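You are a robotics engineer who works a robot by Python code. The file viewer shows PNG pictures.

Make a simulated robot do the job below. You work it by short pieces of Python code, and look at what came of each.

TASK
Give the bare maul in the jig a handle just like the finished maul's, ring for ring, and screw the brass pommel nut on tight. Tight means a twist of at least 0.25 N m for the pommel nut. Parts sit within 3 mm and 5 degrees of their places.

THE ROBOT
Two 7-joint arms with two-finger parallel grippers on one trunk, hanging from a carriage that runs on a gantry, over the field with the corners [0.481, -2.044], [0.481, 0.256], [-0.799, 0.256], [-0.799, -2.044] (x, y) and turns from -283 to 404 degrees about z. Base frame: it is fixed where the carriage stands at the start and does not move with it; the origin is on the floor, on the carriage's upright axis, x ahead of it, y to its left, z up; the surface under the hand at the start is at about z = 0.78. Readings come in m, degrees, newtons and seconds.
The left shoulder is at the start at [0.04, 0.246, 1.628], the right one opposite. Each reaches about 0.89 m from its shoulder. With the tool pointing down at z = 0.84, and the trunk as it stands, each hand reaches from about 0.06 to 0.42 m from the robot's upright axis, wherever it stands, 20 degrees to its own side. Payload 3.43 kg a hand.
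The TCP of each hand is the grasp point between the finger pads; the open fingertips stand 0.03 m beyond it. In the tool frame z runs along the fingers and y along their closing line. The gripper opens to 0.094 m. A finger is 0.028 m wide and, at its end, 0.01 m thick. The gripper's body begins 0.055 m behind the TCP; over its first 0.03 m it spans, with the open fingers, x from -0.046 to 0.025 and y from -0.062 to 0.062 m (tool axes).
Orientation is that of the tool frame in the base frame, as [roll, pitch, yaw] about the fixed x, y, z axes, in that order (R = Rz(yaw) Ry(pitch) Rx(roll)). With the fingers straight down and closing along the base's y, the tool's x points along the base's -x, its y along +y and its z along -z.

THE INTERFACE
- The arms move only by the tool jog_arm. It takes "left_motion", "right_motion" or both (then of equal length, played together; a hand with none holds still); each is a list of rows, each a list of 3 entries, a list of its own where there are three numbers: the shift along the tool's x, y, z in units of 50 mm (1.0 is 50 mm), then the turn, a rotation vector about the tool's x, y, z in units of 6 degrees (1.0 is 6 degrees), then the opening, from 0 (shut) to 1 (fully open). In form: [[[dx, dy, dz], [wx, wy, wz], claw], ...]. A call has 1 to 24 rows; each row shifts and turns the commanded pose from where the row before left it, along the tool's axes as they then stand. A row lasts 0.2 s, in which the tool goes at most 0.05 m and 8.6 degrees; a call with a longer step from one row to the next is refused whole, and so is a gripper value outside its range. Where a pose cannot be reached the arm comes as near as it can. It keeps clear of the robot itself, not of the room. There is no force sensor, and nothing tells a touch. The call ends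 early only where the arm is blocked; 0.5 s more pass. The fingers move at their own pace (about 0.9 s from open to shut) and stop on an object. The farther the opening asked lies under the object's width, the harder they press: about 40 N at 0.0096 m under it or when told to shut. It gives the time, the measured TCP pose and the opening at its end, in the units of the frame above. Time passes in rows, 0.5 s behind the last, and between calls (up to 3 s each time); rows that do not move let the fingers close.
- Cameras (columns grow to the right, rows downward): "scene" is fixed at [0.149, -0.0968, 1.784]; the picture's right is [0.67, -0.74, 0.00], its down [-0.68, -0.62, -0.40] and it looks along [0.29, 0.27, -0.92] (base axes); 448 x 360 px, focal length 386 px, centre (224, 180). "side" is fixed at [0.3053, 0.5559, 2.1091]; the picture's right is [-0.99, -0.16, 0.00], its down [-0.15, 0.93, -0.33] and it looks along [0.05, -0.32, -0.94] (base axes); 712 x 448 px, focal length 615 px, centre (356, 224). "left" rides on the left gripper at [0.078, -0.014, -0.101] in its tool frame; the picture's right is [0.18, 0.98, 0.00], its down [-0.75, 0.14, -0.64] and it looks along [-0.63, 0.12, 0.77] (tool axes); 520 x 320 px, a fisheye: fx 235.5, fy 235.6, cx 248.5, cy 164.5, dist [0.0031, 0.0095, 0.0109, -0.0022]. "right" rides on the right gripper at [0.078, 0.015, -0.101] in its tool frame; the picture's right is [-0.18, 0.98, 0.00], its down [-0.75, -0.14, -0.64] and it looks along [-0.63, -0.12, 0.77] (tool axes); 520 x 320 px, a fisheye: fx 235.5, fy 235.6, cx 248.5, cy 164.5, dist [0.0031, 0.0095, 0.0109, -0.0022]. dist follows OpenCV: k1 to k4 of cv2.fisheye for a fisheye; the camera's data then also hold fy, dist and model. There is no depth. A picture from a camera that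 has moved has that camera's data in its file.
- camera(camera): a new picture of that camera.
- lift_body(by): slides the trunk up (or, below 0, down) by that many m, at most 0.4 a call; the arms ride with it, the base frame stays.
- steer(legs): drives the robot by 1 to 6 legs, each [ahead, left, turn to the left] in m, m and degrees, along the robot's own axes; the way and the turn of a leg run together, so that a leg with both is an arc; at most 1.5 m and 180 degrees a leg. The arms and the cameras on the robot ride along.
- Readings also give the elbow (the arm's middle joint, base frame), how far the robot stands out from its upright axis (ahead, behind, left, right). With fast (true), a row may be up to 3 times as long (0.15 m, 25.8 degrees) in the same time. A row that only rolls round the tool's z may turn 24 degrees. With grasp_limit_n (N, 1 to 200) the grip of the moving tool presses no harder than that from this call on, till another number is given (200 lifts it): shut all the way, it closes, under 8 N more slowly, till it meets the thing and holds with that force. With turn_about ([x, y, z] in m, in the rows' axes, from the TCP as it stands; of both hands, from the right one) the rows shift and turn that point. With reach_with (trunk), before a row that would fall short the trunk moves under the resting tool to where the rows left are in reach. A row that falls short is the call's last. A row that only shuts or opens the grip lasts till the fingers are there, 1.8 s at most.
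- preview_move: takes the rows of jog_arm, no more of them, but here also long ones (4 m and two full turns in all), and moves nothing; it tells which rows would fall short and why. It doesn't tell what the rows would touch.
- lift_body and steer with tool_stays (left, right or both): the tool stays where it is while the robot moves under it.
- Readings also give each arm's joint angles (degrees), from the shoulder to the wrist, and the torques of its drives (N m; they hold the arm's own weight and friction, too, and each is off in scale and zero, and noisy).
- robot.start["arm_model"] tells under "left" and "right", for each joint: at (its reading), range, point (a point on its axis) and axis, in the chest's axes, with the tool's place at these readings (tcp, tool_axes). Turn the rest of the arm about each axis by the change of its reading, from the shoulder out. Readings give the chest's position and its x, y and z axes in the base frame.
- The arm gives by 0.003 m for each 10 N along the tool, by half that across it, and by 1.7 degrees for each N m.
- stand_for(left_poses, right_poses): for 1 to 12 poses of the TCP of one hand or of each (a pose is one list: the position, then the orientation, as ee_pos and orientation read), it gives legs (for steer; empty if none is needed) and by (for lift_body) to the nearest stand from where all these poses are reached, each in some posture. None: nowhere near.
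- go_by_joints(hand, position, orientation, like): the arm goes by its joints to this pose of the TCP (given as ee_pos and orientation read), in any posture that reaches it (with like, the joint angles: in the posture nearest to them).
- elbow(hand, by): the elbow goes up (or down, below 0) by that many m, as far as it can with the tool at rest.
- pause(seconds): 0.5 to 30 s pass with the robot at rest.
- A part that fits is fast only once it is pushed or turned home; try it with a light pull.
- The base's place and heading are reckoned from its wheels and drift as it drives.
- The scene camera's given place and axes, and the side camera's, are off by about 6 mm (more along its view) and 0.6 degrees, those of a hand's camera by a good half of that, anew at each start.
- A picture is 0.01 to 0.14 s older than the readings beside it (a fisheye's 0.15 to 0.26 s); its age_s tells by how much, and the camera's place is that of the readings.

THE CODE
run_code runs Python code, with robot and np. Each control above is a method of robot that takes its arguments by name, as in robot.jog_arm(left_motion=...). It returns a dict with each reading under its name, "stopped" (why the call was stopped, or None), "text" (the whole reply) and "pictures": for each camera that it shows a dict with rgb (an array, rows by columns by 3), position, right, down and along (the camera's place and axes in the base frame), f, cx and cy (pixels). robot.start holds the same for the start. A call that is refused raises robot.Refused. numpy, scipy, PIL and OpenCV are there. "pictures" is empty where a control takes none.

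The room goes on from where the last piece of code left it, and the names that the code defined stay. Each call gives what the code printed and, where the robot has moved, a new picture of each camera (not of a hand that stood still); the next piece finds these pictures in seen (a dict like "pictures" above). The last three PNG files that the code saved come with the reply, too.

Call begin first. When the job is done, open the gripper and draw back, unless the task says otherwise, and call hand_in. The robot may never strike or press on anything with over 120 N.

Request:
begin()

```text
The code runs in /workdir/runs/start0.
t: 0.0
left_ee_pos: [0.5468, 0.3355, 1.179]
left_orientation: [-180.0, 0.0, 180.0]
left_finger_gap: 0.0938
left_joint angles: [21.5, 3.9, 8.5, 80.1, 2.3, -101.9, -11.6]
left_joint torques: [19.23, 1.93, 1.64, 7.67, 0.06, 0.12, 0.35]
left_elbow: [0.1926, 0.274, 1.3242]
right_ee_pos: [0.5925, -0.1317, 1.1792]
right_orientation: [180.0, 0.0, 180.0]
right_finger_gap: 0.0941
right_joint angles: [30.7, -6.0, -10.1, 66.0, 0.1, -97.2, 11.7]
right_joint torques: [19.2, -2.59, -0.1, 8.9, -0.02, 0.0, 0.02]
right_elbow: [0.2399, -0.205, 1.3545]
trunk travel left (down, up): [-0.781, 0.0]
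robot x, y, heading: [-0.0004, 0.0015, 0.1]
stands out: [0.639, 0.094, 0.397, 0.309]
chest position: [-0.0013, 0.0005, 1.6281]
chest axes: [[1.0, 0.0, 0.0], [0.0, 1.0, 0.0], [0.0, 0.0, 1.0]]
at 0 s; pictures: scene, right, left, side
```

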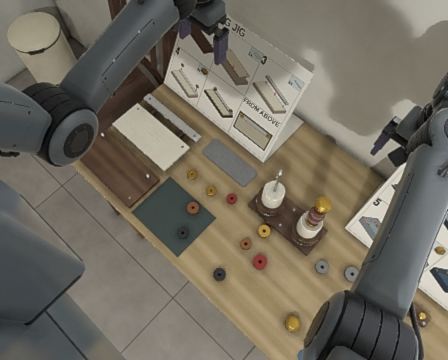

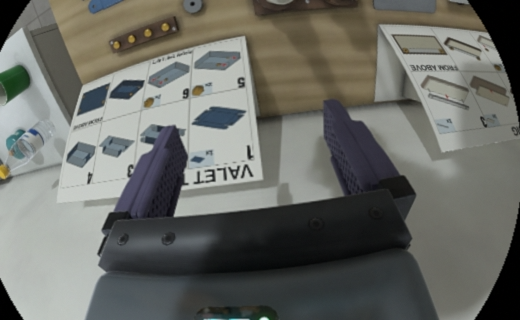

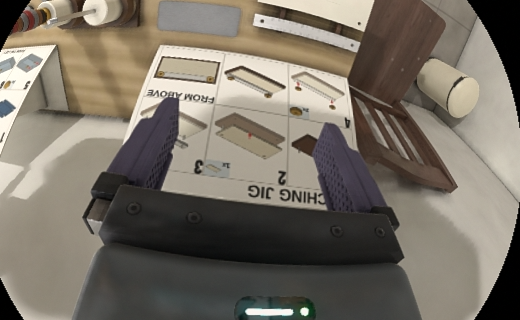

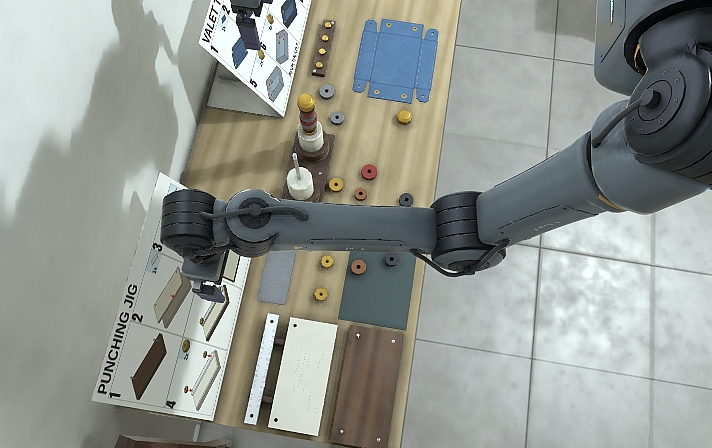

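```python
import cv2
from PIL import Image
S=robot.start
print(S.keys())
for k,v in S.items():
    if k not in('pictures','text'): print(k,v)
for k,p in S['pictures'].items():
    print(k,{a:(b if a!='rgb' else b.shape) for a,b in p.items()})
def crop(p,box,scale,name):
    im=Image.fromarray(p['rgb']).crop(box)
    im=im.resize((int(im.width*scale),int(im.height*scale)),Image.LANCZOS)
    im.save(name)
crop(S['pictures']['scene'],(150,140,380,350),5,'a.png')
crop(S['pictures']['side'],(260,70,440,320),5,'b.png')
```

```text
dict_keys(['stopped', 'text', 't', 'left_ee_pos', 'left_orientation', 'left_finger_gap', 'left_joint angles', 'left_joint torques', 'left_elbow', 'right_ee_pos', 'right_orientation', 'right_finger_gap', 'right_joint angles', 'right_joint torques', 'right_elbow', 'trunk travel left (down, up)', 'robot x, y, heading', 'stands out', 'chest position', 'chest axes', 'pictures', 'arm_model'])
stopped None
t 0.0
left_ee_pos [0.5468, 0.3355, 1.179]
left_orientation [-180.0, 0.0, 180.0]
left_finger_gap 0.0938
left_joint angles [21.5, 3.9, 8.5, 80.1, 2.3, -101.9, -11.6]
left_joint torques [19.23, 1.93, 1.64, 7.67, 0.06, 0.12, 0.35]
left_elbow [0.1926, 0.274, 1.3242]
right_ee_pos [0.5925, -0.1317, 1.1792]
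right_orientation [180.0, 0.0, 180.0]
right_finger_gap 0.0941
right_joint angles [30.7, -6.0, -10.1, 66.0, 0.1, -97.2, 11.7]
right_joint torques [19.2, -2.59, -0.1, 8.9, -0.02, 0.0, 0.02]
right_elbow [0.2399, -0.205, 1.3545]
trunk travel left (down, up) [-0.781, 0.0]
robot x, y, heading [-0.0004, 0.0015, 0.1]
stands out [0.639, 0.094, 0.397, 0.309]
chest position [-0.0013, 0.0005, 1.6281]
chest axes [[1.0, 0.0, 0.0], [0.0, 1.0, 0.0], [0.0, 0.0, 1.0]]
arm_model {'left': {'at': [21.48, 3.9, 8.54, 80.13, 2.28, -101.94, -11.6], 'range': [[-66.0, 170.0], [-23.0, 147.0], [-147.0, 147.0], [2.0, 144.0], [-84.0, 84.0], [-115.0, 115.0], [-172.0, 172.0]], 'point': [[0.04, 0.1732, 0.0], [0.04, 0.2462, 0.0], [0.0771, 0.2531, -0.0943], [0.1924, 0.2739, -0.3029], [0.4721, 0.3198, -0.275], [0.547, 0.3352, -0.2588], [0.547, 0.3352, -0.3138]], 'axis': [[0.0, -1.0, 0.0], [0.9306, 0.0, 0.3661], [-0.3653, -0.0681, 0.9284], [0.1629, -0.9866, -0.0083], [-0.2027, -0.0417, 0.9784], [0.2012, -0.9796, 0.0], [-0.0001, 0.0, 1.0]], 'slides': [False, False, False, False, False, False, False], 'tcp': [0.547, 0.3352, -0.4488], 'tool_axes': [[-1.0, 0.0, -0.0001], [0.0, 1.0, 0.0], [0.0001, 0.0, -1.0]]}, 'right': {'at': [30.66, -6.04, -10.08, 65.98, 0.05, -97.17, 11.68], 'range': [[-66.0, 170.0], [-23.0, 147.0], [-147.0, 147.0], [2.0, 144.0], [-84.0, 84.0], [-115.0, 115.0], [-172.0, 172.0]], 'point': [[0.04, -0.1732, 0.0], [0.04, -0.2462, 0.0], [0.0915, -0.2355, -0.0869], [0.238, -0.2051, -0.2736], [0.5168, -0.1472, -0.2693], [0.5927, -0.1315, -0.2596], [0.5927, -0.1315, -0.3146]], 'axis': [[0.0, -1.0, 0.0], [-0.8602, 0.0, -0.5099], [0.5071, 0.1052, -0.8555], [0.2034, -0.9791, 0.0001], [0.1222, 0.0253, -0.9922], [0.2025, -0.9793, 0.0], [0.0001, 0.0, -1.0]], 'slides': [False, False, False, False, False, False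, False], 'tcp': [0.5927, -0.1315, -0.4496], 'tool_axes': [[-1.0, -0.0001, -0.0001], [-0.0001, 1.0, 0.0], [0.0001, 0.0, -1.0]]}}
scene {'position': array([ 0.149 , -0.0968,  1.784 ]), 'right': array([ 0.6724, -0.7402,  0.    ]), 'down': array([-0.6792, -0.617 , -0.3975]), 'along': array([ 0.2942,  0.2673, -0.9176]), 'f': 386.1, 'cx': 224.0, 'cy': 180.0, 'age_s': 0.097, 'rgb': (360, 448, 3)}
right {'position': array([ 0.5149, -0.1176,  1.2784]), 'right': array([ 1.825e-01,  9.832e-01, -3.000e-04]), 'down': array([ 0.753 , -0.1396,  0.643 ]), 'along': array([ 0.6322, -0.1175, -0.7658]), 'f': 235.5, 'cx': 248.5, 'cy': 164.5, 'fy': 235.6, 'dist': array([ 0.0031,  0.0095,  0.0109, -0.0022]), 'model': 'fisheye', 'age_s': 0.197, 'rgb': (320, 520, 3)}
left {'position': array([0.4692, 0.3214, 1.2798]), 'right': array([-1.827e-01,  9.832e-01, -4.000e-04]), 'down': array([0.7539, 0.1404, 0.6418]), 'along': array([ 0.6311,  0.117 , -0.7668]), 'f': 235.5, 'cx': 248.5, 'cy': 164.5, 'fy': 235.6, 'dist': array([ 0.0031,  0.0095,  0.0109, -0.0022]), 'model': 'fisheye', 'age_s': 0.247, 'rgb': (320, 520, 3)}
side {'position': array([0.3053, 0.5559, 2.1091]), 'right': array([-0.9869, -0.1614,  0.    ]), 'down': array([-0.1525,  0.9324, -0.3278]), 'along': array([ 0.0529, -0.3235, -0.9447]), 'f': 615.4, 'cx': 356.0, 'cy': 224.0, 'age_s': 0.094, 'rgb': (448, 712, 3)}
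at 0 s; pictures: a.png, b.png
```

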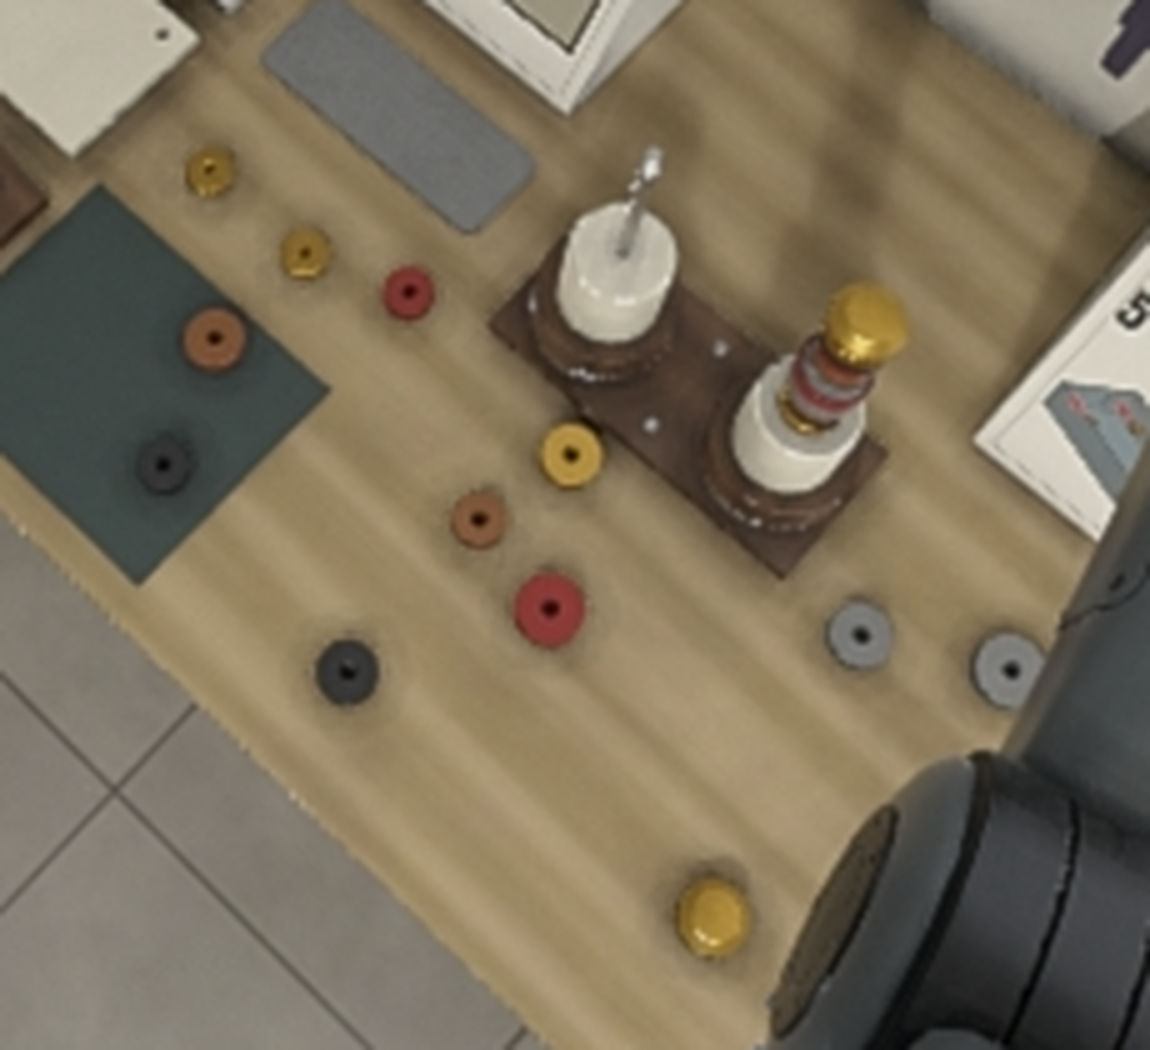

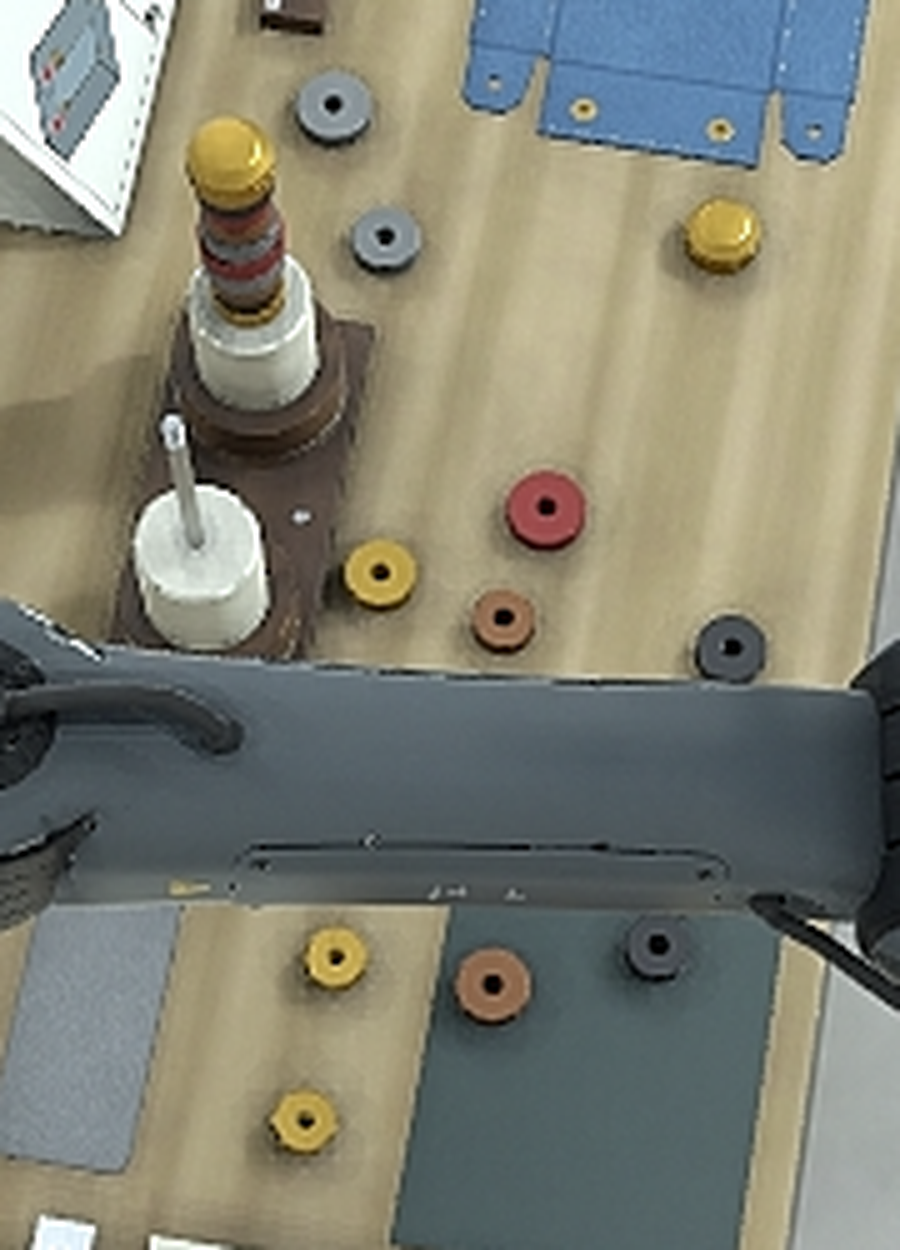

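```python
from scipy.spatial.transform import Rotation as Rot
np.set_printoptions(precision=4,suppress=True)
def ray(p,u,v):
    if p.get('model')=='fisheye':
        K=np.array([[p['f'],0,p['cx']],[0,p['fy'],p['cy']],[0,0,1.]])
        xd=(u-p['cx'])/p['f']; yd=(v-p['cy'])/p['fy']
        td=np.hypot(xd,yd); th=td; k=p['dist']
        for i in range(20):
            th=th-(th*(1+k[0]*th**2+k[1]*th**4+k[2]*th**6+k[3]*th**8)-td)/(1+3*k[0]*th**2+5*k[1]*th**4+7*k[2]*th**6+9*k[3]*th**8)
        s=np.sin(th)/max(td,1e-9)
        d=np.array([xd*s,yd*s,np.cos(th)])
    else:
        d=np.array([(u-p['cx'])/p['f'],(v-p['cy'])/p['f'],1.])
    w=d[0]*np.array(p['right'])+d[1]*np.array(p['down'])+d[2]*np.array(p['along'])
    return np.array(p['position']),w/np.linalg.norm(w)
def proj(p,X):
    X=np.atleast_2d(np.array(X,float))
    d=X-np.array(p['position'])
    x=d@np.array(p['right']);y=d@np.array(p['down']);z=d@np.array(p['along'])
    if p.get('model')=='fisheye':
        r=np.hypot(x,y);th=np.arctan2(r,z);k=p['dist']
        td=th*(1+k[0]*th**2+k[1]*th**4+k[2]*th**6+k[3]*th**8)
        s=td/np.maximum(r,1e-9)
        return np.squeeze(np.stack([p['cx']+p['f']*x*s,p['cy']+p['fy']*y*s],-1))
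    return np.squeeze(np.stack([p['cx']+p['f']*x/z,p['cy']+p['f']*y/z],-1))
def onz(p,u,v,z):
    o,d=ray(p,u,v); return o+d*(z-o[2])/d[2]
def tri(obs):
    A=np.zeros((3,3));b=np.zeros(3)
    rs=[ray(*o) for o in obs]
    for o,d in rs:
        M=np.eye(3)-np.outer(d,d);A+=M;b+=M@o
    X=np.linalg.solve(A,b)
    return X,np.array([np.linalg.norm(np.cross(X-o,d)) for o,d in rs])
sc=S['pictures']['scene'];sd=S['pictures']['side']
A=lambda u,v:(sc,150+u/5-.5,140+v/5-.5)
B=lambda u,v:(sd,260+u/5-.5,70+v/5-.5)
pts={'rodtip':((654,152),(173,420)),'rodbase':((623,252),(196,543)),'pom_fin':((868,315),(231,150)),'pom':((713,915),(723,230)),
'greyL':((1011,670),(333,103)),'greyS':((861,635),(386,237)),'redL':((550,608),(547,507)),'yel':((571,455),(381,572)),'brS':((479,519),(504,618)),
'blkL':((348,672),(732,647)),'blkS':((163,464),(658,945)),'brL':((214,339),(493,985)),'brass1':((305,253),(336,957)),'brass2':((209,170),(306,1120))}
for k,(a,b) in pts.items():
    print(k,*tri([A(*a),B(*b)]))
print(onz(*A(409,291),0.79))
```

```text
rodtip [0.5076 0.053  1.0019] [0.005 0.005]
rodbase [0.5091 0.0532 0.8795] [0.0052 0.0052]
pom_fin [ 0.5058 -0.0648  1.0107] [0.0055 0.0055]
pom [ 0.3044 -0.1828  0.7966] [0.0051 0.0051]
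greyL [ 0.5016 -0.2242  0.7885] [0.0069 0.0069]
greyS [ 0.464  -0.1566  0.7877] [0.0061 0.0061]
redL [ 0.3659 -0.029   0.7889] [0.005 0.005]
yel [0.4368 0.0153 0.7864] [0.0054 0.0054]
brS [0.3769 0.0289 0.7875] [0.005 0.005]
blkL [0.2714 0.0263 0.7893] [0.0044 0.0044]
blkS [0.2851 0.1726 0.7893] [0.0039 0.0039]
brL [0.3546 0.2022 0.7866] [0.0042 0.0042]
brass1 [0.4257 0.2005 0.7847] [0.0044 0.0044]
brass2 [0.4258 0.2755 0.7852] [0.0041 0.0041]
[0.4419 0.1422 0.79  ]
at 0 s; pictures: none, as the robot has not moved
```

```python
print('sign1 top corner',tri([(sc,313,68),(sd,160,172)]))
print('sign1 bottom',tri([(sc,263,162),(sd,255,213)]))
print('sign2 bottom',tri([A(975,440),B(120,235)]))
last=S
def Rof(o): return Rot.from_euler('xyz',o,degrees=True).as_matrix()
def eul(R): return Rot.from_matrix(R).as_euler('xyz',degrees=True)
def pose(h,r=None):
    r=r or last
    return np.array(r[h+'_ee_pos']),Rof(r[h+'_orientation'])
RD=Rof([180,0,180])
def Rtool(yaw=0,tilt=0,roll=0):
    # yaw about world z; tilt>0: fingers point forward (+x before yaw); roll about tool z
    return Rot.from_euler('z',yaw,degrees=True).as_matrix()@Rot.from_euler('y',-tilt,degrees=True).as_matrix()@RD@Rot.from_euler('z',roll,degrees=True).as_matrix()
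def mkrows(p0,R0,p1,R1,g,step=0.03,astep=6,n=None):
    p1=np.array(p1,float)
    rv=Rot.from_matrix(R0.T@R1).as_rotvec()
    if n is None: n=max(1,int(np.ceil(max(np.linalg.norm(p1-p0)/step,np.degrees(np.linalg.norm(rv))/astep))))
    rows=[];R=R0.copy()
    for i in range(n):
        d=R.T@((p1-p0)/n)
        rows.append([(d/0.05).tolist(),(np.degrees(rv)/n/6).tolist(),float(g)])
        R=R@Rot.from_rotvec(rv/n).as_matrix()
    return rows
grip={'left':1.0,'right':1.0}
def show(r,h=None):
    for hh in ([h] if h else ['left','right']):
        print(hh,r[hh+'_ee_pos'],r[hh+'_orientation'],'gap',r[hh+'_finger_gap'],'q',r[hh+'_joint angles'],'tq',r[hh+'_joint torques'])
    if r['stopped']: print('STOPPED',r['stopped'])
def jog(h,rows,**kw):
    global last
    for i in range(0,len(rows),24):
        r=robot.jog_arm(**{h+'_motion':rows[i:i+24]},**kw); last=r
        if r['stopped']: print('STOPPED',r['stopped'],r['text'][:400]); break
    grip[h]=rows[-1][2]
    return r
def move(h,p,R=None,g=None,step=0.03,astep=6,**kw):
    p0,R0=pose(h)
    if R is None:R=R0
    if g is None:g=grip[h]
    return jog(h,mkrows(p0,R0,p,R,g,step,astep),**kw)
def prev(h,p,R,step=0.2,astep=30):
    p0,R0=pose(h)
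    return robot.preview_move(**{h+'_motion':mkrows(p0,R0,p,R,grip[h],step,astep)})['text']
def P(p,R): return list(map(float,p))+list(map(float,eul(R)))
r=robot.stand_for(right_poses=[P([0.508,0.053,1.05],RD),P([0.508,0.053,0.95],RD),P([0.50,-0.224,0.81],RD),P([0.426,0.2,0.81],RD),P([0.285,0.173,0.81],RD),P([0.30,-0.18,0.81],RD)])
print(r)
print(prev('right',[0.42,-0.065,1.0],Rtool(0,35)))
```

```text
sign1 top corner (array([0.7403, 0.1535, 1.0535]), array([0.0026, 0.0026]))
sign1 bottom (array([0.5859, 0.1347, 0.8268]), array([0.0171, 0.0171]))
sign2 bottom (array([ 0.5926, -0.1405,  0.7796]), array([0.0065, 0.0065]))
{'stopped': None, 'text': 'legs: [[0.075, 0.15, 0.0]]\nby: -0.3', 'legs': [[0.075, 0.15, 0.0]], 'by': -0.3, 'pictures': {}}
every row is in reach
at 0 s; pictures: scene, side
```

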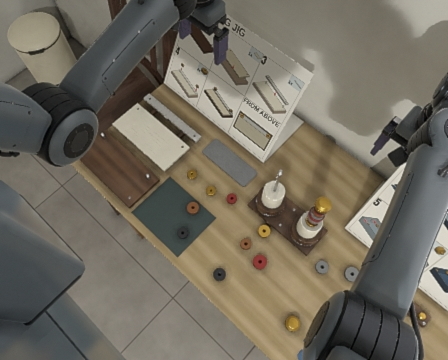

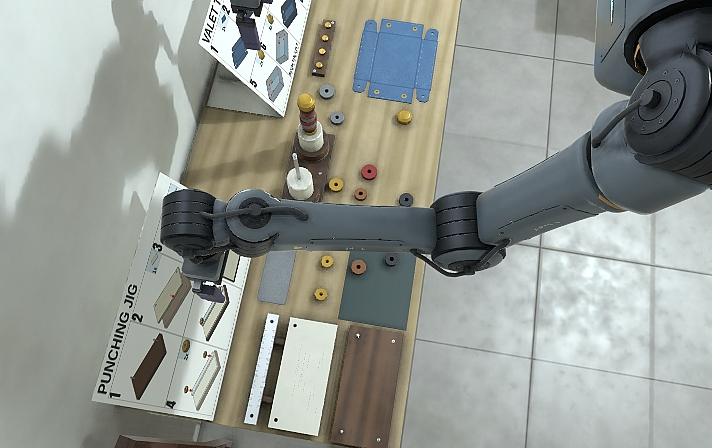

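```python
AM=S['arm_model']
def fk(h,q,chest=None,full=False):
    m=AM[h];T=np.eye(4);pts=[]
    for i in range(7):
        a=np.array(m['axis'][i]);a/=np.linalg.norm(a);p=np.array(m['point'][i])
        pts.append(T[:3,:3]@p+T[:3,3])
        R=Rot.from_rotvec(a*np.radians(q[i]-m['at'][i])).as_matrix()
        Ti=np.eye(4);Ti[:3,:3]=R;Ti[:3,3]=p-R@p
        T=T@Ti
    p=T[:3,:3]@np.array(m['tcp'])+T[:3,3];R=T[:3,:3]@np.array(m['tool_axes']).T
    c=np.array(last['chest position']) if chest is None else np.array(chest)
    if full: return p+c,R,np.array(pts)+c
    return p+c,R
from scipy.optimize import least_squares
def ik(h,p,R,q0,chest=None):
    rg=np.array(AM[h]['range'])
    def f(q):
        a,b=fk(h,q,chest)
        return np.r_[(a-p)*1000,np.degrees(Rot.from_matrix(R.T@b).as_rotvec())*3,(q-q0)*0.003]
    s=least_squares(f,np.clip(q0,rg[:,0]+1,rg[:,1]-1),bounds=(rg[:,0],rg[:,1]))
    return s.x,np.linalg.norm(s.fun[:6])
def move2(pl,Rl,pr,Rr,step=0.03,astep=6):
    global last
    a=mkrows(*pose('left'),pl,Rl,grip['left'],step,astep);b=mkrows(*pose('right'),pr,Rr,grip['right'],step,astep)
    n=max(len(a),len(b))
    a=mkrows(*pose('left'),pl,Rl,grip['left'],n=n);b=mkrows(*pose('right'),pr,Rr,grip['right'],n=n)
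    for i in range(0,n,24):
        last=robot.jog_arm(left_motion=a[i:i+24],right_motion=b[i:i+24])
        if last['stopped']: print('STOPPED',last['stopped']);break
    return last
r=move2([0.36,0.30,1.179],RD,[0.36,-0.13,1.179],RD);show(r)
print(r['text'])
```

```text
left [0.5211, 0.3321, 1.1793] [-180.0, 0.0, 180.0] gap 0.0938 q [22.6, -2.9, 26.8, 81.6, -49.5, -106.4, 24.3] tq [19.0, 1.53, -0.39, 6.97, 0.14, 0.05, 0.29]
right [0.5338, -0.13, 1.1782] [-180.0, 0.2, 179.9] gap 0.0941 q [19.9, -4.5, -12.6, 82.0, 0.5, -102.2, 13.0] tq [16.48, -3.27, 0.28, 8.73, -0.08, -0.14, -0.03]
t: 1.9
left_ee_pos: [0.5211, 0.3321, 1.1793]
left_orientation: [-180.0, 0.0, 180.0]
left_finger_gap: 0.0938
left_joint angles: [22.6, -2.9, 26.8, 81.6, -49.5, -106.4, 24.3]
left_joint torques: [19.0, 1.53, -0.39, 6.97, 0.14, 0.05, 0.29]
left_elbow: [0.195, 0.2406, 1.3272]
left hand out of reach, approached as far as the arm can: row 2 (row 2: the arm would meet the robot's body; short by 0.022 m and 0.0 degrees)
right_ee_pos: [0.5338, -0.13, 1.1782]
right_orientation: [-180.0, 0.2, 179.9]
right_finger_gap: 0.0941
right_joint angles: [19.9, -4.5, -12.6, 82.0, 0.5, -102.2, 13.0]
right_joint torques: [16.48, -3.27, 0.28, 8.73, -0.08, -0.14, -0.03]
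right_elbow: [0.1848, -0.212, 1.3171]
left joints allow a turn about the tool's z of: [0.0, -240.0]
right joints allow a turn about the tool's z of: [220.0, 0.0]
trunk travel left (down, up): [-0.781, 0.0]
robot x, y, heading: [-0.0004, 0.0015, 0.1]
stands out: [0.58, 0.094, 0.417, 0.308]
chest position: [-0.0012, 0.0005, 1.6282]
chest axes: [[1.0, 0.0, 0.0001], [0.0, 1.0, 0.0], [-0.0001, 0.0, 1.0]]
at 2 s; pictures: scene, right, left, side
```

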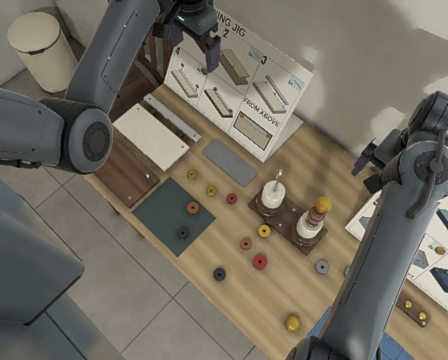

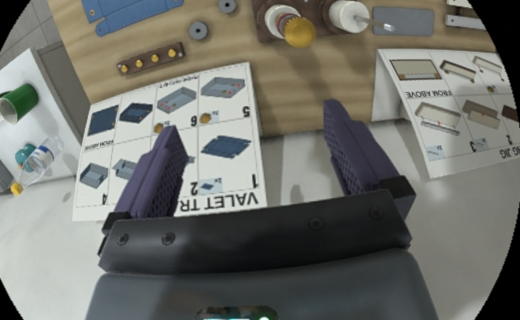

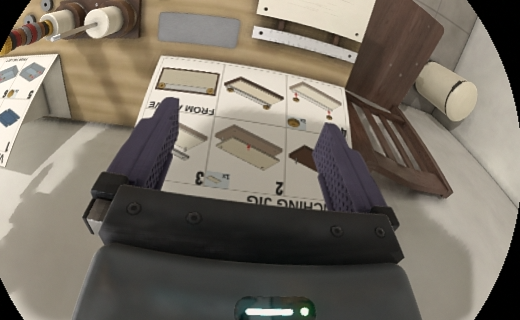

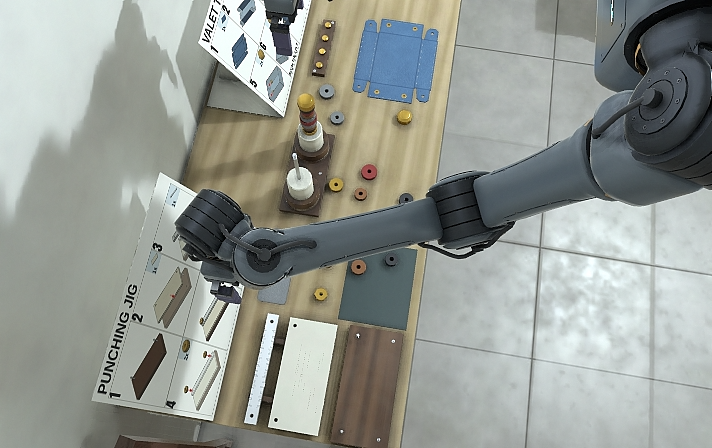

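```python
r=move('right',[0.46,-0.08,1.15],Rtool(0,35));show(r,'right')
r=move('right',[0.42,-0.045,1.03],Rtool(0,35));show(r,'right')
print(r['text'])
```

```text
right [0.4591, -0.0803, 1.1502] [179.6, 34.9, 179.9] gap 0.0941 q [11.0, 22.7, -55.2, 104.0, 22.8, -70.7, 36.3] tq [10.54, 0.19, 3.74, 8.98, 0.42, 0.34, 0.08]
right [0.4203, -0.0473, 1.0269] [-179.7, 35.2, -179.7] gap 0.0941 q [10.1, 16.4, -66.0, 83.6, 29.7, -55.0, 40.8] tq [8.47, -1.52, 2.75, 8.64, 0.67, 0.42, 0.05]
t: 4.9
left_ee_pos: [0.5213, 0.3319, 1.1794]
left_orientation: [-180.0, 0.0, 180.0]
left_finger_gap: 0.0938
left_joint angles: [22.6, -2.9, 26.8, 81.6, -49.5, -106.5, 24.2]
left_joint torques: [18.82, 1.47, -0.05, 6.91, 0.05, 0.15, 0.33]
left_elbow: [0.1943, 0.2437, 1.3224]
right_ee_pos: [0.4203, -0.0473, 1.0269]
right_orientation: [-179.7, 35.2, -179.7]
right_finger_gap: 0.0941
right_joint angles: [10.1, 16.4, -66.0, 83.6, 29.7, -55.0, 40.8]
right_joint torques: [8.47, -1.52, 2.75, 8.64, 0.67, 0.42, 0.05]
right_elbow: [0.1094, -0.3158, 1.3015]
right joints allow a turn about the tool's z of: [110.0, -350.0]
trunk travel left (down, up): [-0.781, 0.0]
robot x, y, heading: [-0.0004, 0.0015, 0.1]
stands out: [0.573, 0.094, 0.417, 0.394]
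chest position: [-0.0012, 0.0004, 1.6278]
chest axes: [[1.0, 0.0, 0.0001], [0.0, 1.0, -0.0001], [-0.0001, 0.0001, 1.0]]
at 5 s; pictures: scene, right, side
```

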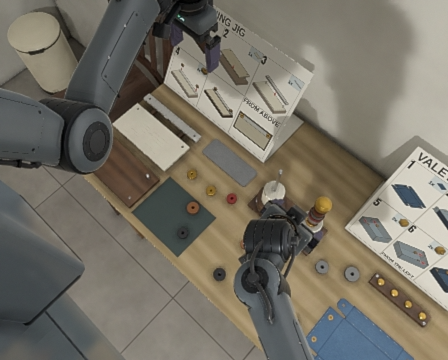

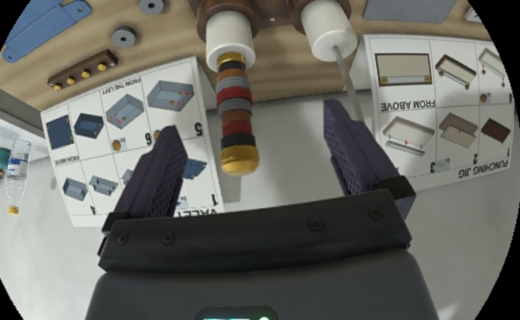

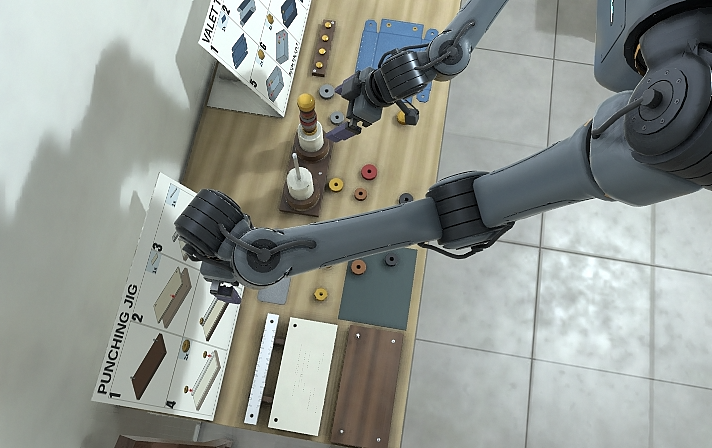

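```python
def virt(p,target,halfw,halfh=None,px=800,up=(0,0,1)):
    # virtual pinhole view from the same camera centre, aimed at target; halfw in m at the target
    halfh=halfh or halfw
    o=np.array(p['position']);a=np.array(target,float)-o;D=np.linalg.norm(a);a/=D
    rt=np.cross(a,up);rt/=np.linalg.norm(rt);dn=np.cross(a,rt)
    W=px;H=int(px*halfh/halfw);f=px/2/halfw*D
    uu,vv=np.meshgrid(np.arange(W),np.arange(H))
    X=o+a+((uu-W/2)/f)[...,None]*rt+((vv-H/2)/f)[...,None]*dn
    uv=proj(p,X.reshape(-1,3)).reshape(H,W,2).astype(np.float32)
    im=cv2.remap(p['rgb'],uv[...,0],uv[...,1],cv2.INTER_CUBIC)
    return dict(rgb=im,position=o,right=rt,down=dn,along=a,f=f,cx=W/2,cy=H/2)
def save(im,name): Image.fromarray(im).save(name)
def cam(c):
    return robot.camera(camera=c)['pictures'][c]
V0=seen['right']
r=move('right',[0.44,-0.065,0.97],Rtool(0,48),step=0.02);show(r,'right')
r=move('right',[0.47,-0.065,0.955],Rtool(0,48),step=0.015);show(r,'right')
V1=cam('right')
v1=virt(V1,[0.506,-0.065,0.945],0.05,0.085,700);save(v1['rgb'],'a.png')
print(V1['position'])
```

```text
right [0.4403, -0.0641, 0.9722] [-179.6, 47.6, -179.9] gap 0.0941 q [11.4, 11.7, -71.0, 63.8, 37.5, -33.9, 45.1] tq [9.26, -2.94, 2.64, 5.92, 1.06, 0.44, 0.05]
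right [0.4701, -0.0651, 0.956] [180.0, 47.9, 179.9] gap 0.0941 q [14.2, 7.6, -68.7, 53.7, 33.1, -29.0, 48.5] tq [9.63, -2.52, 2.6, 6.7, 1.14, 0.52, -0.01]
[ 0.3418 -0.0506  0.9649]
at 7 s; pictures: scene, right, side, a.png
```

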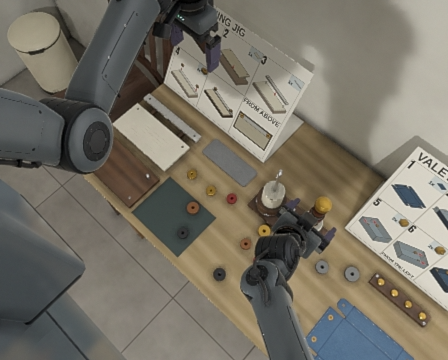

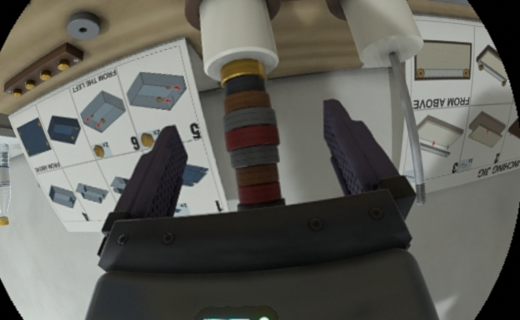

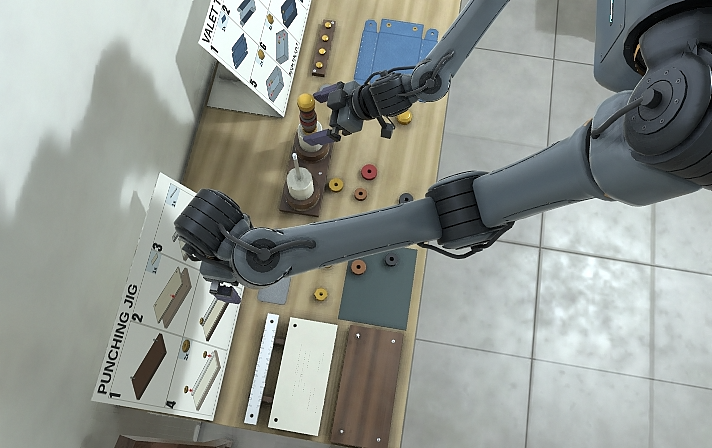

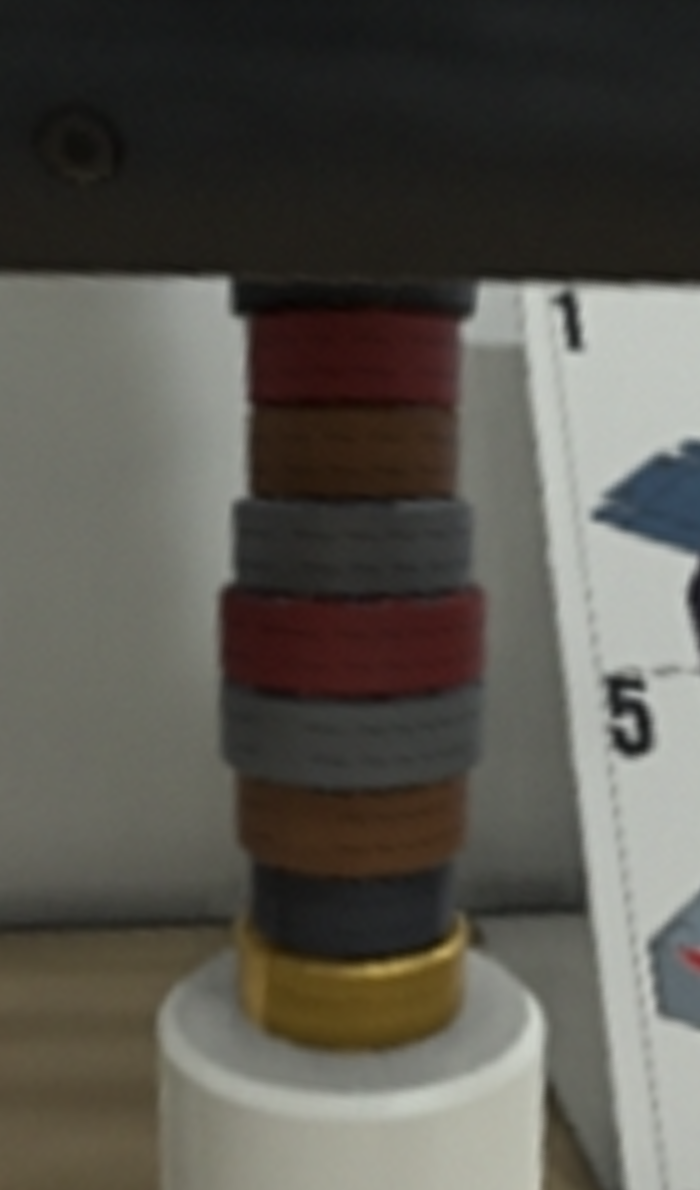

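```python
r=move('right',[0.465,-0.065,1.0],Rtool(0,48),step=0.015);show(r,'right')
V2=cam('right')
v2=virt(V2,[0.506,-0.065,0.96],0.05,0.085,700);save(v2['rgb'],'a.png')
r=move('right',[0.43,-0.065,1.0],Rtool(0,48),step=0.02)
r=move('right',[0.43,0.05,1.0],Rtool(0,48),step=0.02)
r=move('right',[0.47,0.05,0.99],Rtool(0,48),step=0.015);show(r,'right')
V3=cam('right')
v3=virt(V3,[0.508,0.053,0.945],0.05,0.085,700);save(v3['rgb'],'b.png')
```

```text
right [0.4646, -0.0667, 1.001] [179.9, 47.7, 179.9] gap 0.0941 q [13.3, 13.9, -69.9, 69.0, 35.9, -37.6, 44.1] tq [10.17, -1.99, 2.76, 7.51, 1.17, 0.74, 0.04]
right [0.4707, 0.051, 0.9893] [179.9, 48.2, 179.7] gap 0.0941 q [17.6, -7.5, -72.4, 43.8, 38.7, -33.8, 45.7] tq [10.42, -7.48, 1.63, 8.0, 1.19, 0.47, -0.13]
at 12 s; pictures: scene, right, side, a.png, b.png
```

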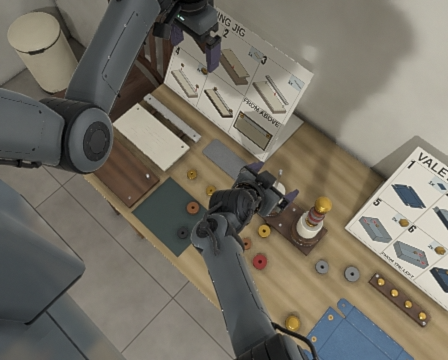

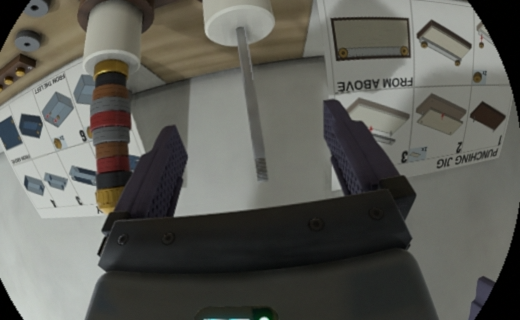

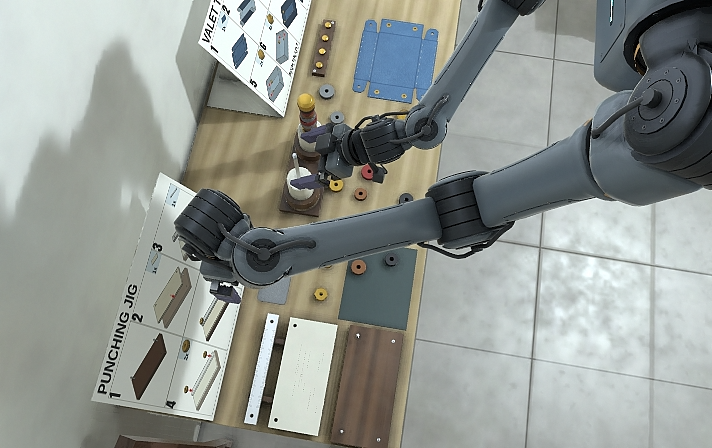

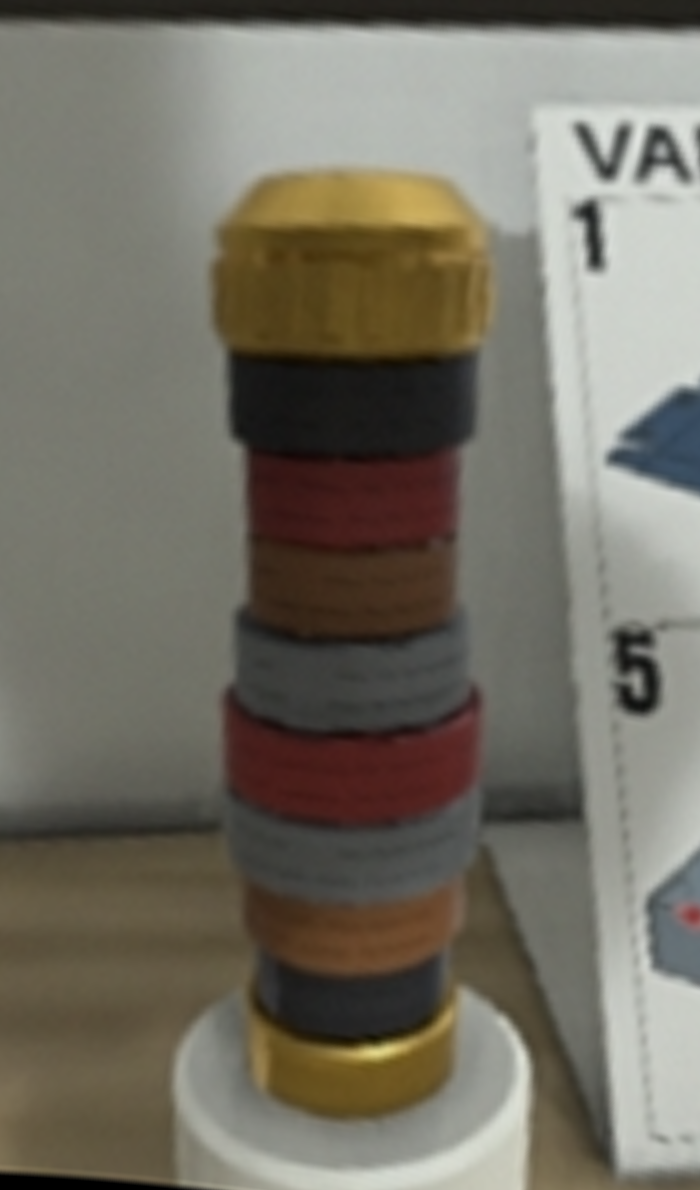

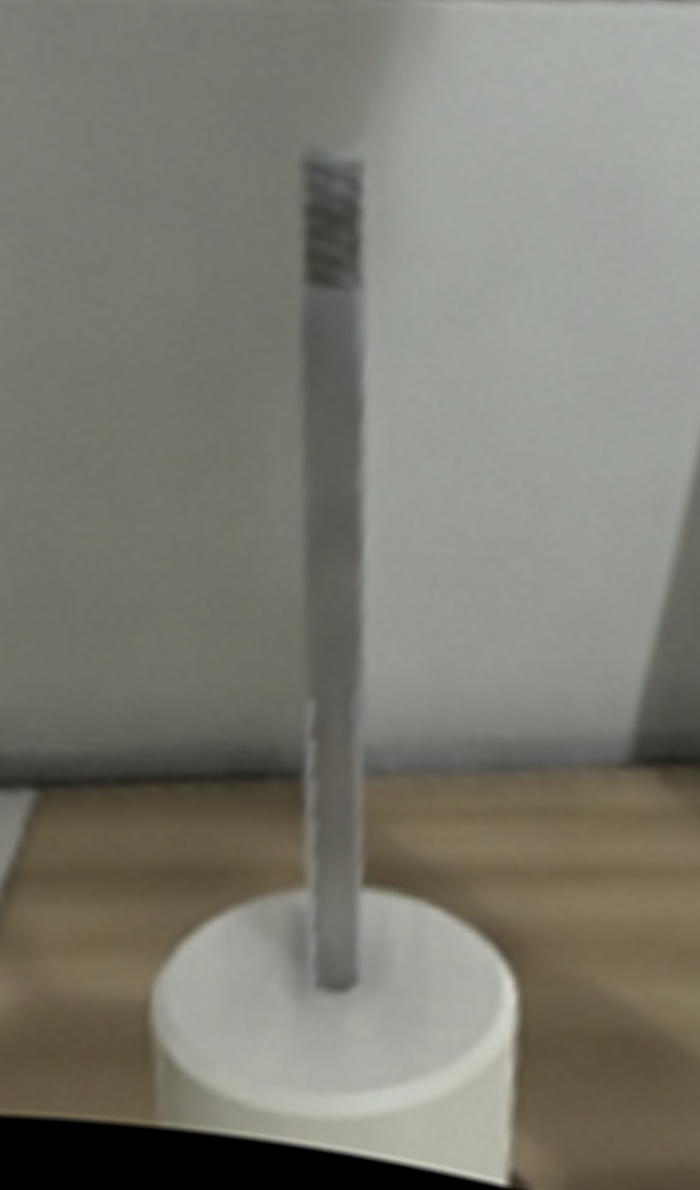

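```python
r=move('right',[0.42,0.05,1.0],Rtool(0,48),step=0.02)
r=move('right',[0.42,-0.05,1.12],Rtool(0,30),step=0.03);show(r,'right')
parts={'brass':(0.437,0.015),'blkS':(0.285,0.173),'brL':(0.355,0.202),'greyL':(0.502,-0.224),'redL':(0.366,-0.029),'greyS':(0.464,-0.157),'brS':(0.377,0.029),'redS':(0.442,0.142),'blkL':(0.271,0.026),'pom':(0.304,-0.183)}
q0=np.array([15,10,-15,70,0,-85,15.])
for ch in ([0.08,0.15,1.50],[0.1,0.2,1.52],[0.05,0.15,1.47],[0.1,0.15,1.50]):
    print('chest',ch)
    for k,xy in list(parts.items()):
        q,e=ik('right',np.array([*xy,0.81]),RD,q0,ch);print('  ',k,q.round(0),round(e,2))
    for z in (1.08,1.04,0.95):
        q,e=ik('right',np.array([0.508,0.053,z]),RD,q0,ch);print('  rod',z,q.round(0),round(e,2))
print(prev('left',[0.45,0.33,1.28],Rtool(0,50)))
```

```text
right [0.4203, -0.0478, 1.1223] [-179.9, 30.0, -179.8] gap 0.0941 q [8.7, 17.3, -59.5, 100.9, 34.7, -72.4, 26.9] tq [10.0, -1.73, 2.89, 8.15, 0.47, 0.48, 0.05]
chest [0.08, 0.15, 1.5]
   brass [ -3.   1. -19.  72.   0. -69.  19.] 0.0
   blkS [-10.  -0. -51.  75.  22. -67.  31.] 0.0
   brL [ -2.  -8. -46.  63.  17. -67.  30.] 0.0
   greyL [  8.  10.  11.  57. -19. -65.   5.] 0.0
   redL [-16.   5. -15.  84.  -2. -68.  18.] 0.0
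   greyS [ -1.   6.   5.  69. -15. -68.   9.] 0.0
   brS [-11.   4. -24.  80.   4. -68.  21.] 0.0
   redS [  5.  -8. -33.  58.   9. -67.  25.] 0.0
   blkL [-24.  10. -31.  91.   9. -64.  24.] 0.0
   pom [-26.   5.  12.  89. -22. -63.  11.] 0.0
  rod 1.08 [   6.   -1.  -22.  105.    4. -112.   19.] 0.0
  rod 1.04 [   5.   -1.  -22.  101.    3. -105.   19.] 0.0
  rod 0.95 [  4.  -1. -21.  87.   2. -91.  19.] 0.0
chest [0.1, 0.2, 1.52]
   brass [ -7.   3. -13.  72.  -4. -65.  17.] 0.0
   blkS [-16.   3. -45.  77.  19. -63.  28.] 0.0
   brL [ -7.  -3. -42.  67.  16. -64.  28.] 0.0
   greyL [  9.  14.  13.  49. -22. -59.   4.] 0.0
   redL [-19.   6.  -8.  83.  -7. -63.  16.] 0.0
   greyS [ -2.   9.  10.  64. -20. -63.   8.] 0.0
   brS [-15.   5. -17.  80.  -1. -64.  19.] 0.0
   redS [  0.  -4. -29.  63.   7. -64.  23.] 0.0
   blkL [-29.  11. -22.  90.   3. -59.  22.] 0.0
   pom [-25.   9.  17.  82. -28. -57.  12.] 0.0
  rod 1.08 [   0.    1.  -16.  109.    3. -109.   14.] 0.0
  rod 1.04 [  -1.    1.  -16.  104.    2. -103.   14.] 0.0
  rod 0.95 [ -2.   0. -15.  90.  -0. -89.  15.] 0.0
chest [0.05, 0.15, 1.47]
   brass [ -1.   0. -18.  75.  -0. -74.  18.] 0.0
   blkS [ -8.   1. -51.  79.  19. -73.  32.] 0.0
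   brL [  1.  -7. -46.  67.  16. -72.  31.] 0.0
   greyL [ 11.   9.  12.  59. -18. -70.   4.] 0.0
   redL [-14.   4. -14.  87.  -3. -73.  17.] 0.0
   greyS [  2.   4.   7.  71. -15. -73.   7.] 0.0
   brS [ -9.   3. -23.  83.   3. -74.  21.] 0.0
   redS [  8.  -8. -32.  61.   8. -72.  25.] 0.0
   blkL [-22.  10. -30.  95.   8. -71.  24.] 0.0
   pom [-23.   2.  16.  93. -22. -70.   7.] 0.0
  rod 1.08 [  12.   -3.  -20.  103.    2. -115.   19.] 0.0
  rod 1.04 [  10.   -3.  -21.   98.    3. -109.   18.] 0.0
  rod 0.95 [  8.  -3. -20.  86.   2. -95.  18.] 0.0
chest [0.1, 0.15, 1.5]
   brass [ -6.   2. -20.  75.   1. -69.  19.] 0.0
   blkS [-12.   1. -53.  76.  23. -66.  31.] 0.0
   brL [ -4.  -7. -48.  65.  19. -67.  31.] 0.0
   greyL [  4.   9.  12.  61. -20. -66.   6.] 0.0
   redL [-19.   6. -16.  87.  -1. -67.  19.] 0.0
   greyS [ -5.   5.   6.  73. -16. -68.   9.] 0.0
   brS [-14.   5. -26.  83.   5. -68.  22.] 0.0
   redS [  2.  -6. -35.  62.  10. -67.  26.] 0.0
   blkL [-26.  12. -33.  92.  11. -63.  24.] 0.0
   pom [-29.   6.  12.  91. -23. -61.  12.] 0.0
  rod 1.08 [   4.   -0.  -24.  109.    4. -112.   20.] 0.0
  rod 1.04 [   2.    0.  -23.  104.    4. -106.   20.] 0.0
  rod 0.95 [  1.  -0. -23.  91.   3. -92.  20.] 0.0
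every row is in reach
at 15 s; pictures: scene, right, side
```

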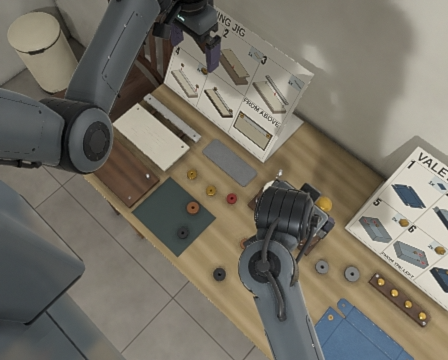

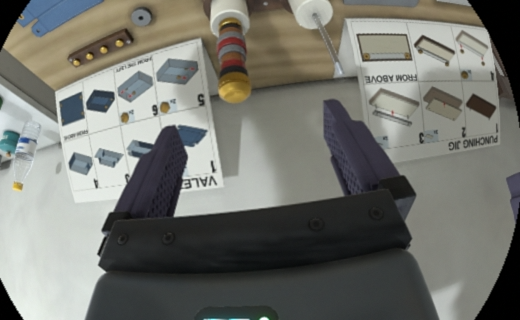

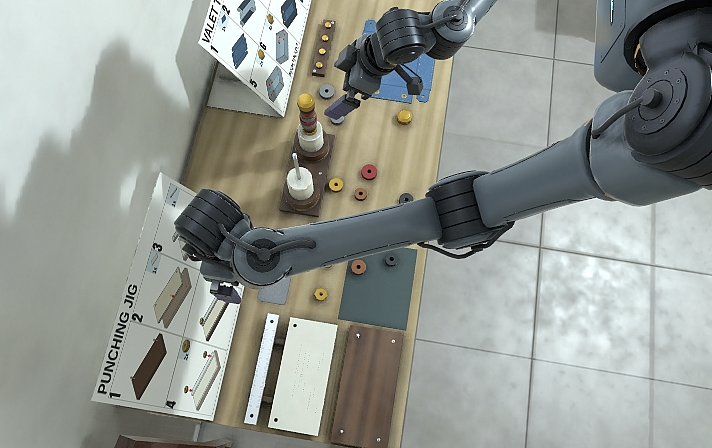

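```python
r=move('left',[0.43,0.36,1.28],Rtool(0,55));show(r,'left')
r=move('right',[0.38,-0.15,1.15],Rtool(0,30));show(r,'right')
last=robot.steer(legs=[[0.07,0.15,0]]);print(last['stopped'],last['robot x, y, heading'])
last=robot.lift_body(by=-0.06);show(last);print(last['chest position'])
```

```text
left [0.4292, 0.3595, 1.2817] [179.8, 54.7, 180.0] gap 0.0938 q [-12.5, -9.1, 38.2, 128.4, -55.1, -50.7, 23.4] tq [7.25, 1.67, 1.54, 7.48, 0.69, 0.99, 0.31]
right [0.3807, -0.1499, 1.1487] [-180.0, 30.1, -179.7] gap 0.0941 q [-8.3, 28.2, -42.1, 118.4, 25.2, -70.9, 24.4] tq [6.14, 3.44, 2.23, 9.24, 0.51, 0.36, 0.06]
None [0.0649, 0.1528, 0.1]
left [0.5007, 0.5113, 1.2215] [-179.9, 55.0, -179.9] gap 0.0938 q [-12.5, -9.2, 38.3, 128.3, -55.2, -50.3, 23.4] tq [6.61, 1.08, 1.11, 7.32, 0.7, 1.02, 0.31]
right [0.4506, 0.0015, 1.0882] [-179.9, 30.1, -179.8] gap 0.0941 q [-8.1, 28.3, -42.5, 118.4, 25.8, -71.0, 24.2] tq [4.87, 2.12, 2.93, 9.35, 0.24, 0.63, 0.01]
[0.0703, 0.1516, 1.5684]
at 22 s; pictures: scene, right, left, side
```

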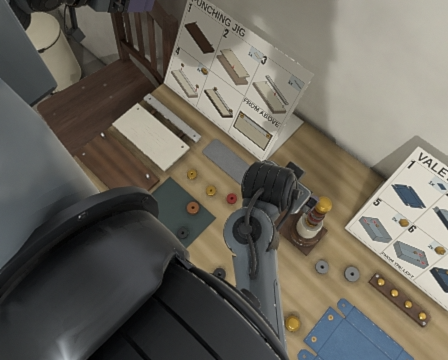

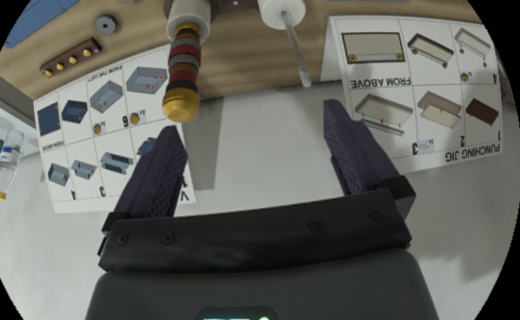

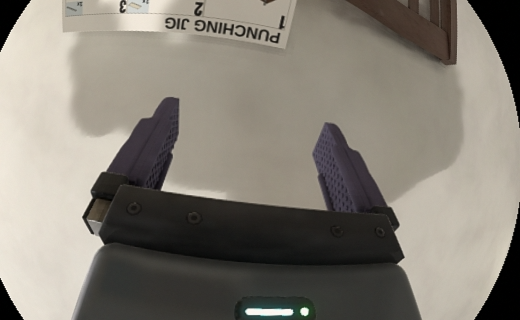

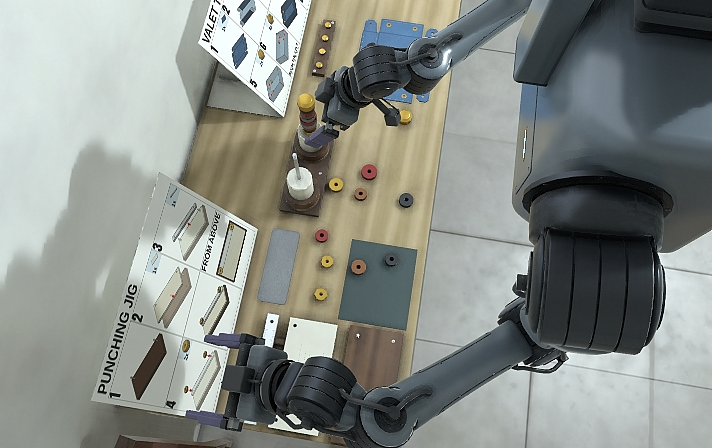

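```python
views=[]
def snap(h='right',keep=True):
    global last
    r=robot.camera(camera=h);p=r['pictures'][h]
    if h+'_ee_pos' in r: last=r
    p['tp'],p['tR']=pose(h);p['gap']=last[h+'_finger_gap']
    if keep: views.append(p)
    return p
def camtool(p):
    return p['tR'].T@(p['position']-p['tp']), p['tR'].T@np.array([p['right'],p['down'],p['along']]).T
print(robot.camera(camera='right').keys())
p=snap(keep=False);print(*camtool(p))
r=move('right',[0.38,0.0,1.02],Rtool(0,15));show(r,'right')
p=snap();print(*camtool(p))
r=move('right',[0.37,0.0,0.90],Rtool(0,0));show(r,'right')
p=snap();print(*camtool(p))
save(cv2.resize(p['rgb'][::-1,::-1],None,fx=2.5,fy=2.5,interpolation=cv2.INTER_CUBIC),'a.png')
```

```text
dict_keys(['stopped', 'text', 'taken', 'pictures'])
[ 0.0787  0.014  -0.1037] [[-0.1849 -0.754  -0.6303]
 [ 0.9827 -0.1419 -0.1186]
 [ 0.     -0.6414  0.7672]]
right [0.3777, -0.0021, 1.02] [179.9, 14.9, -179.8] gap 0.0941 q [-19.9, 18.7, -30.7, 113.6, 13.7, -74.5, 21.9] tq [3.2, 2.05, 1.2, 9.75, 0.33, 0.14, 0.12]
[ 0.0782  0.0163 -0.0999] [[-0.1838 -0.7544 -0.6302]
 [ 0.983  -0.1393 -0.1201]
 [ 0.0027 -0.6414  0.7671]]
right [0.3671, 0.0006, 0.8999] [-179.8, -0.2, 179.9] gap 0.0941 q [-14.4, 4.4, -19.4, 86.8, 2.7, -71.9, 17.3] tq [4.08, -0.56, -0.12, 8.35, 0.03, 0.19, -0.08]
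[ 0.0778  0.014  -0.0989] [[-0.1819 -0.752  -0.6336]
 [ 0.9833 -0.1401 -0.1158]
 [-0.0017 -0.644   0.765 ]]
at 25 s; pictures: scene, right, side, a.png
```

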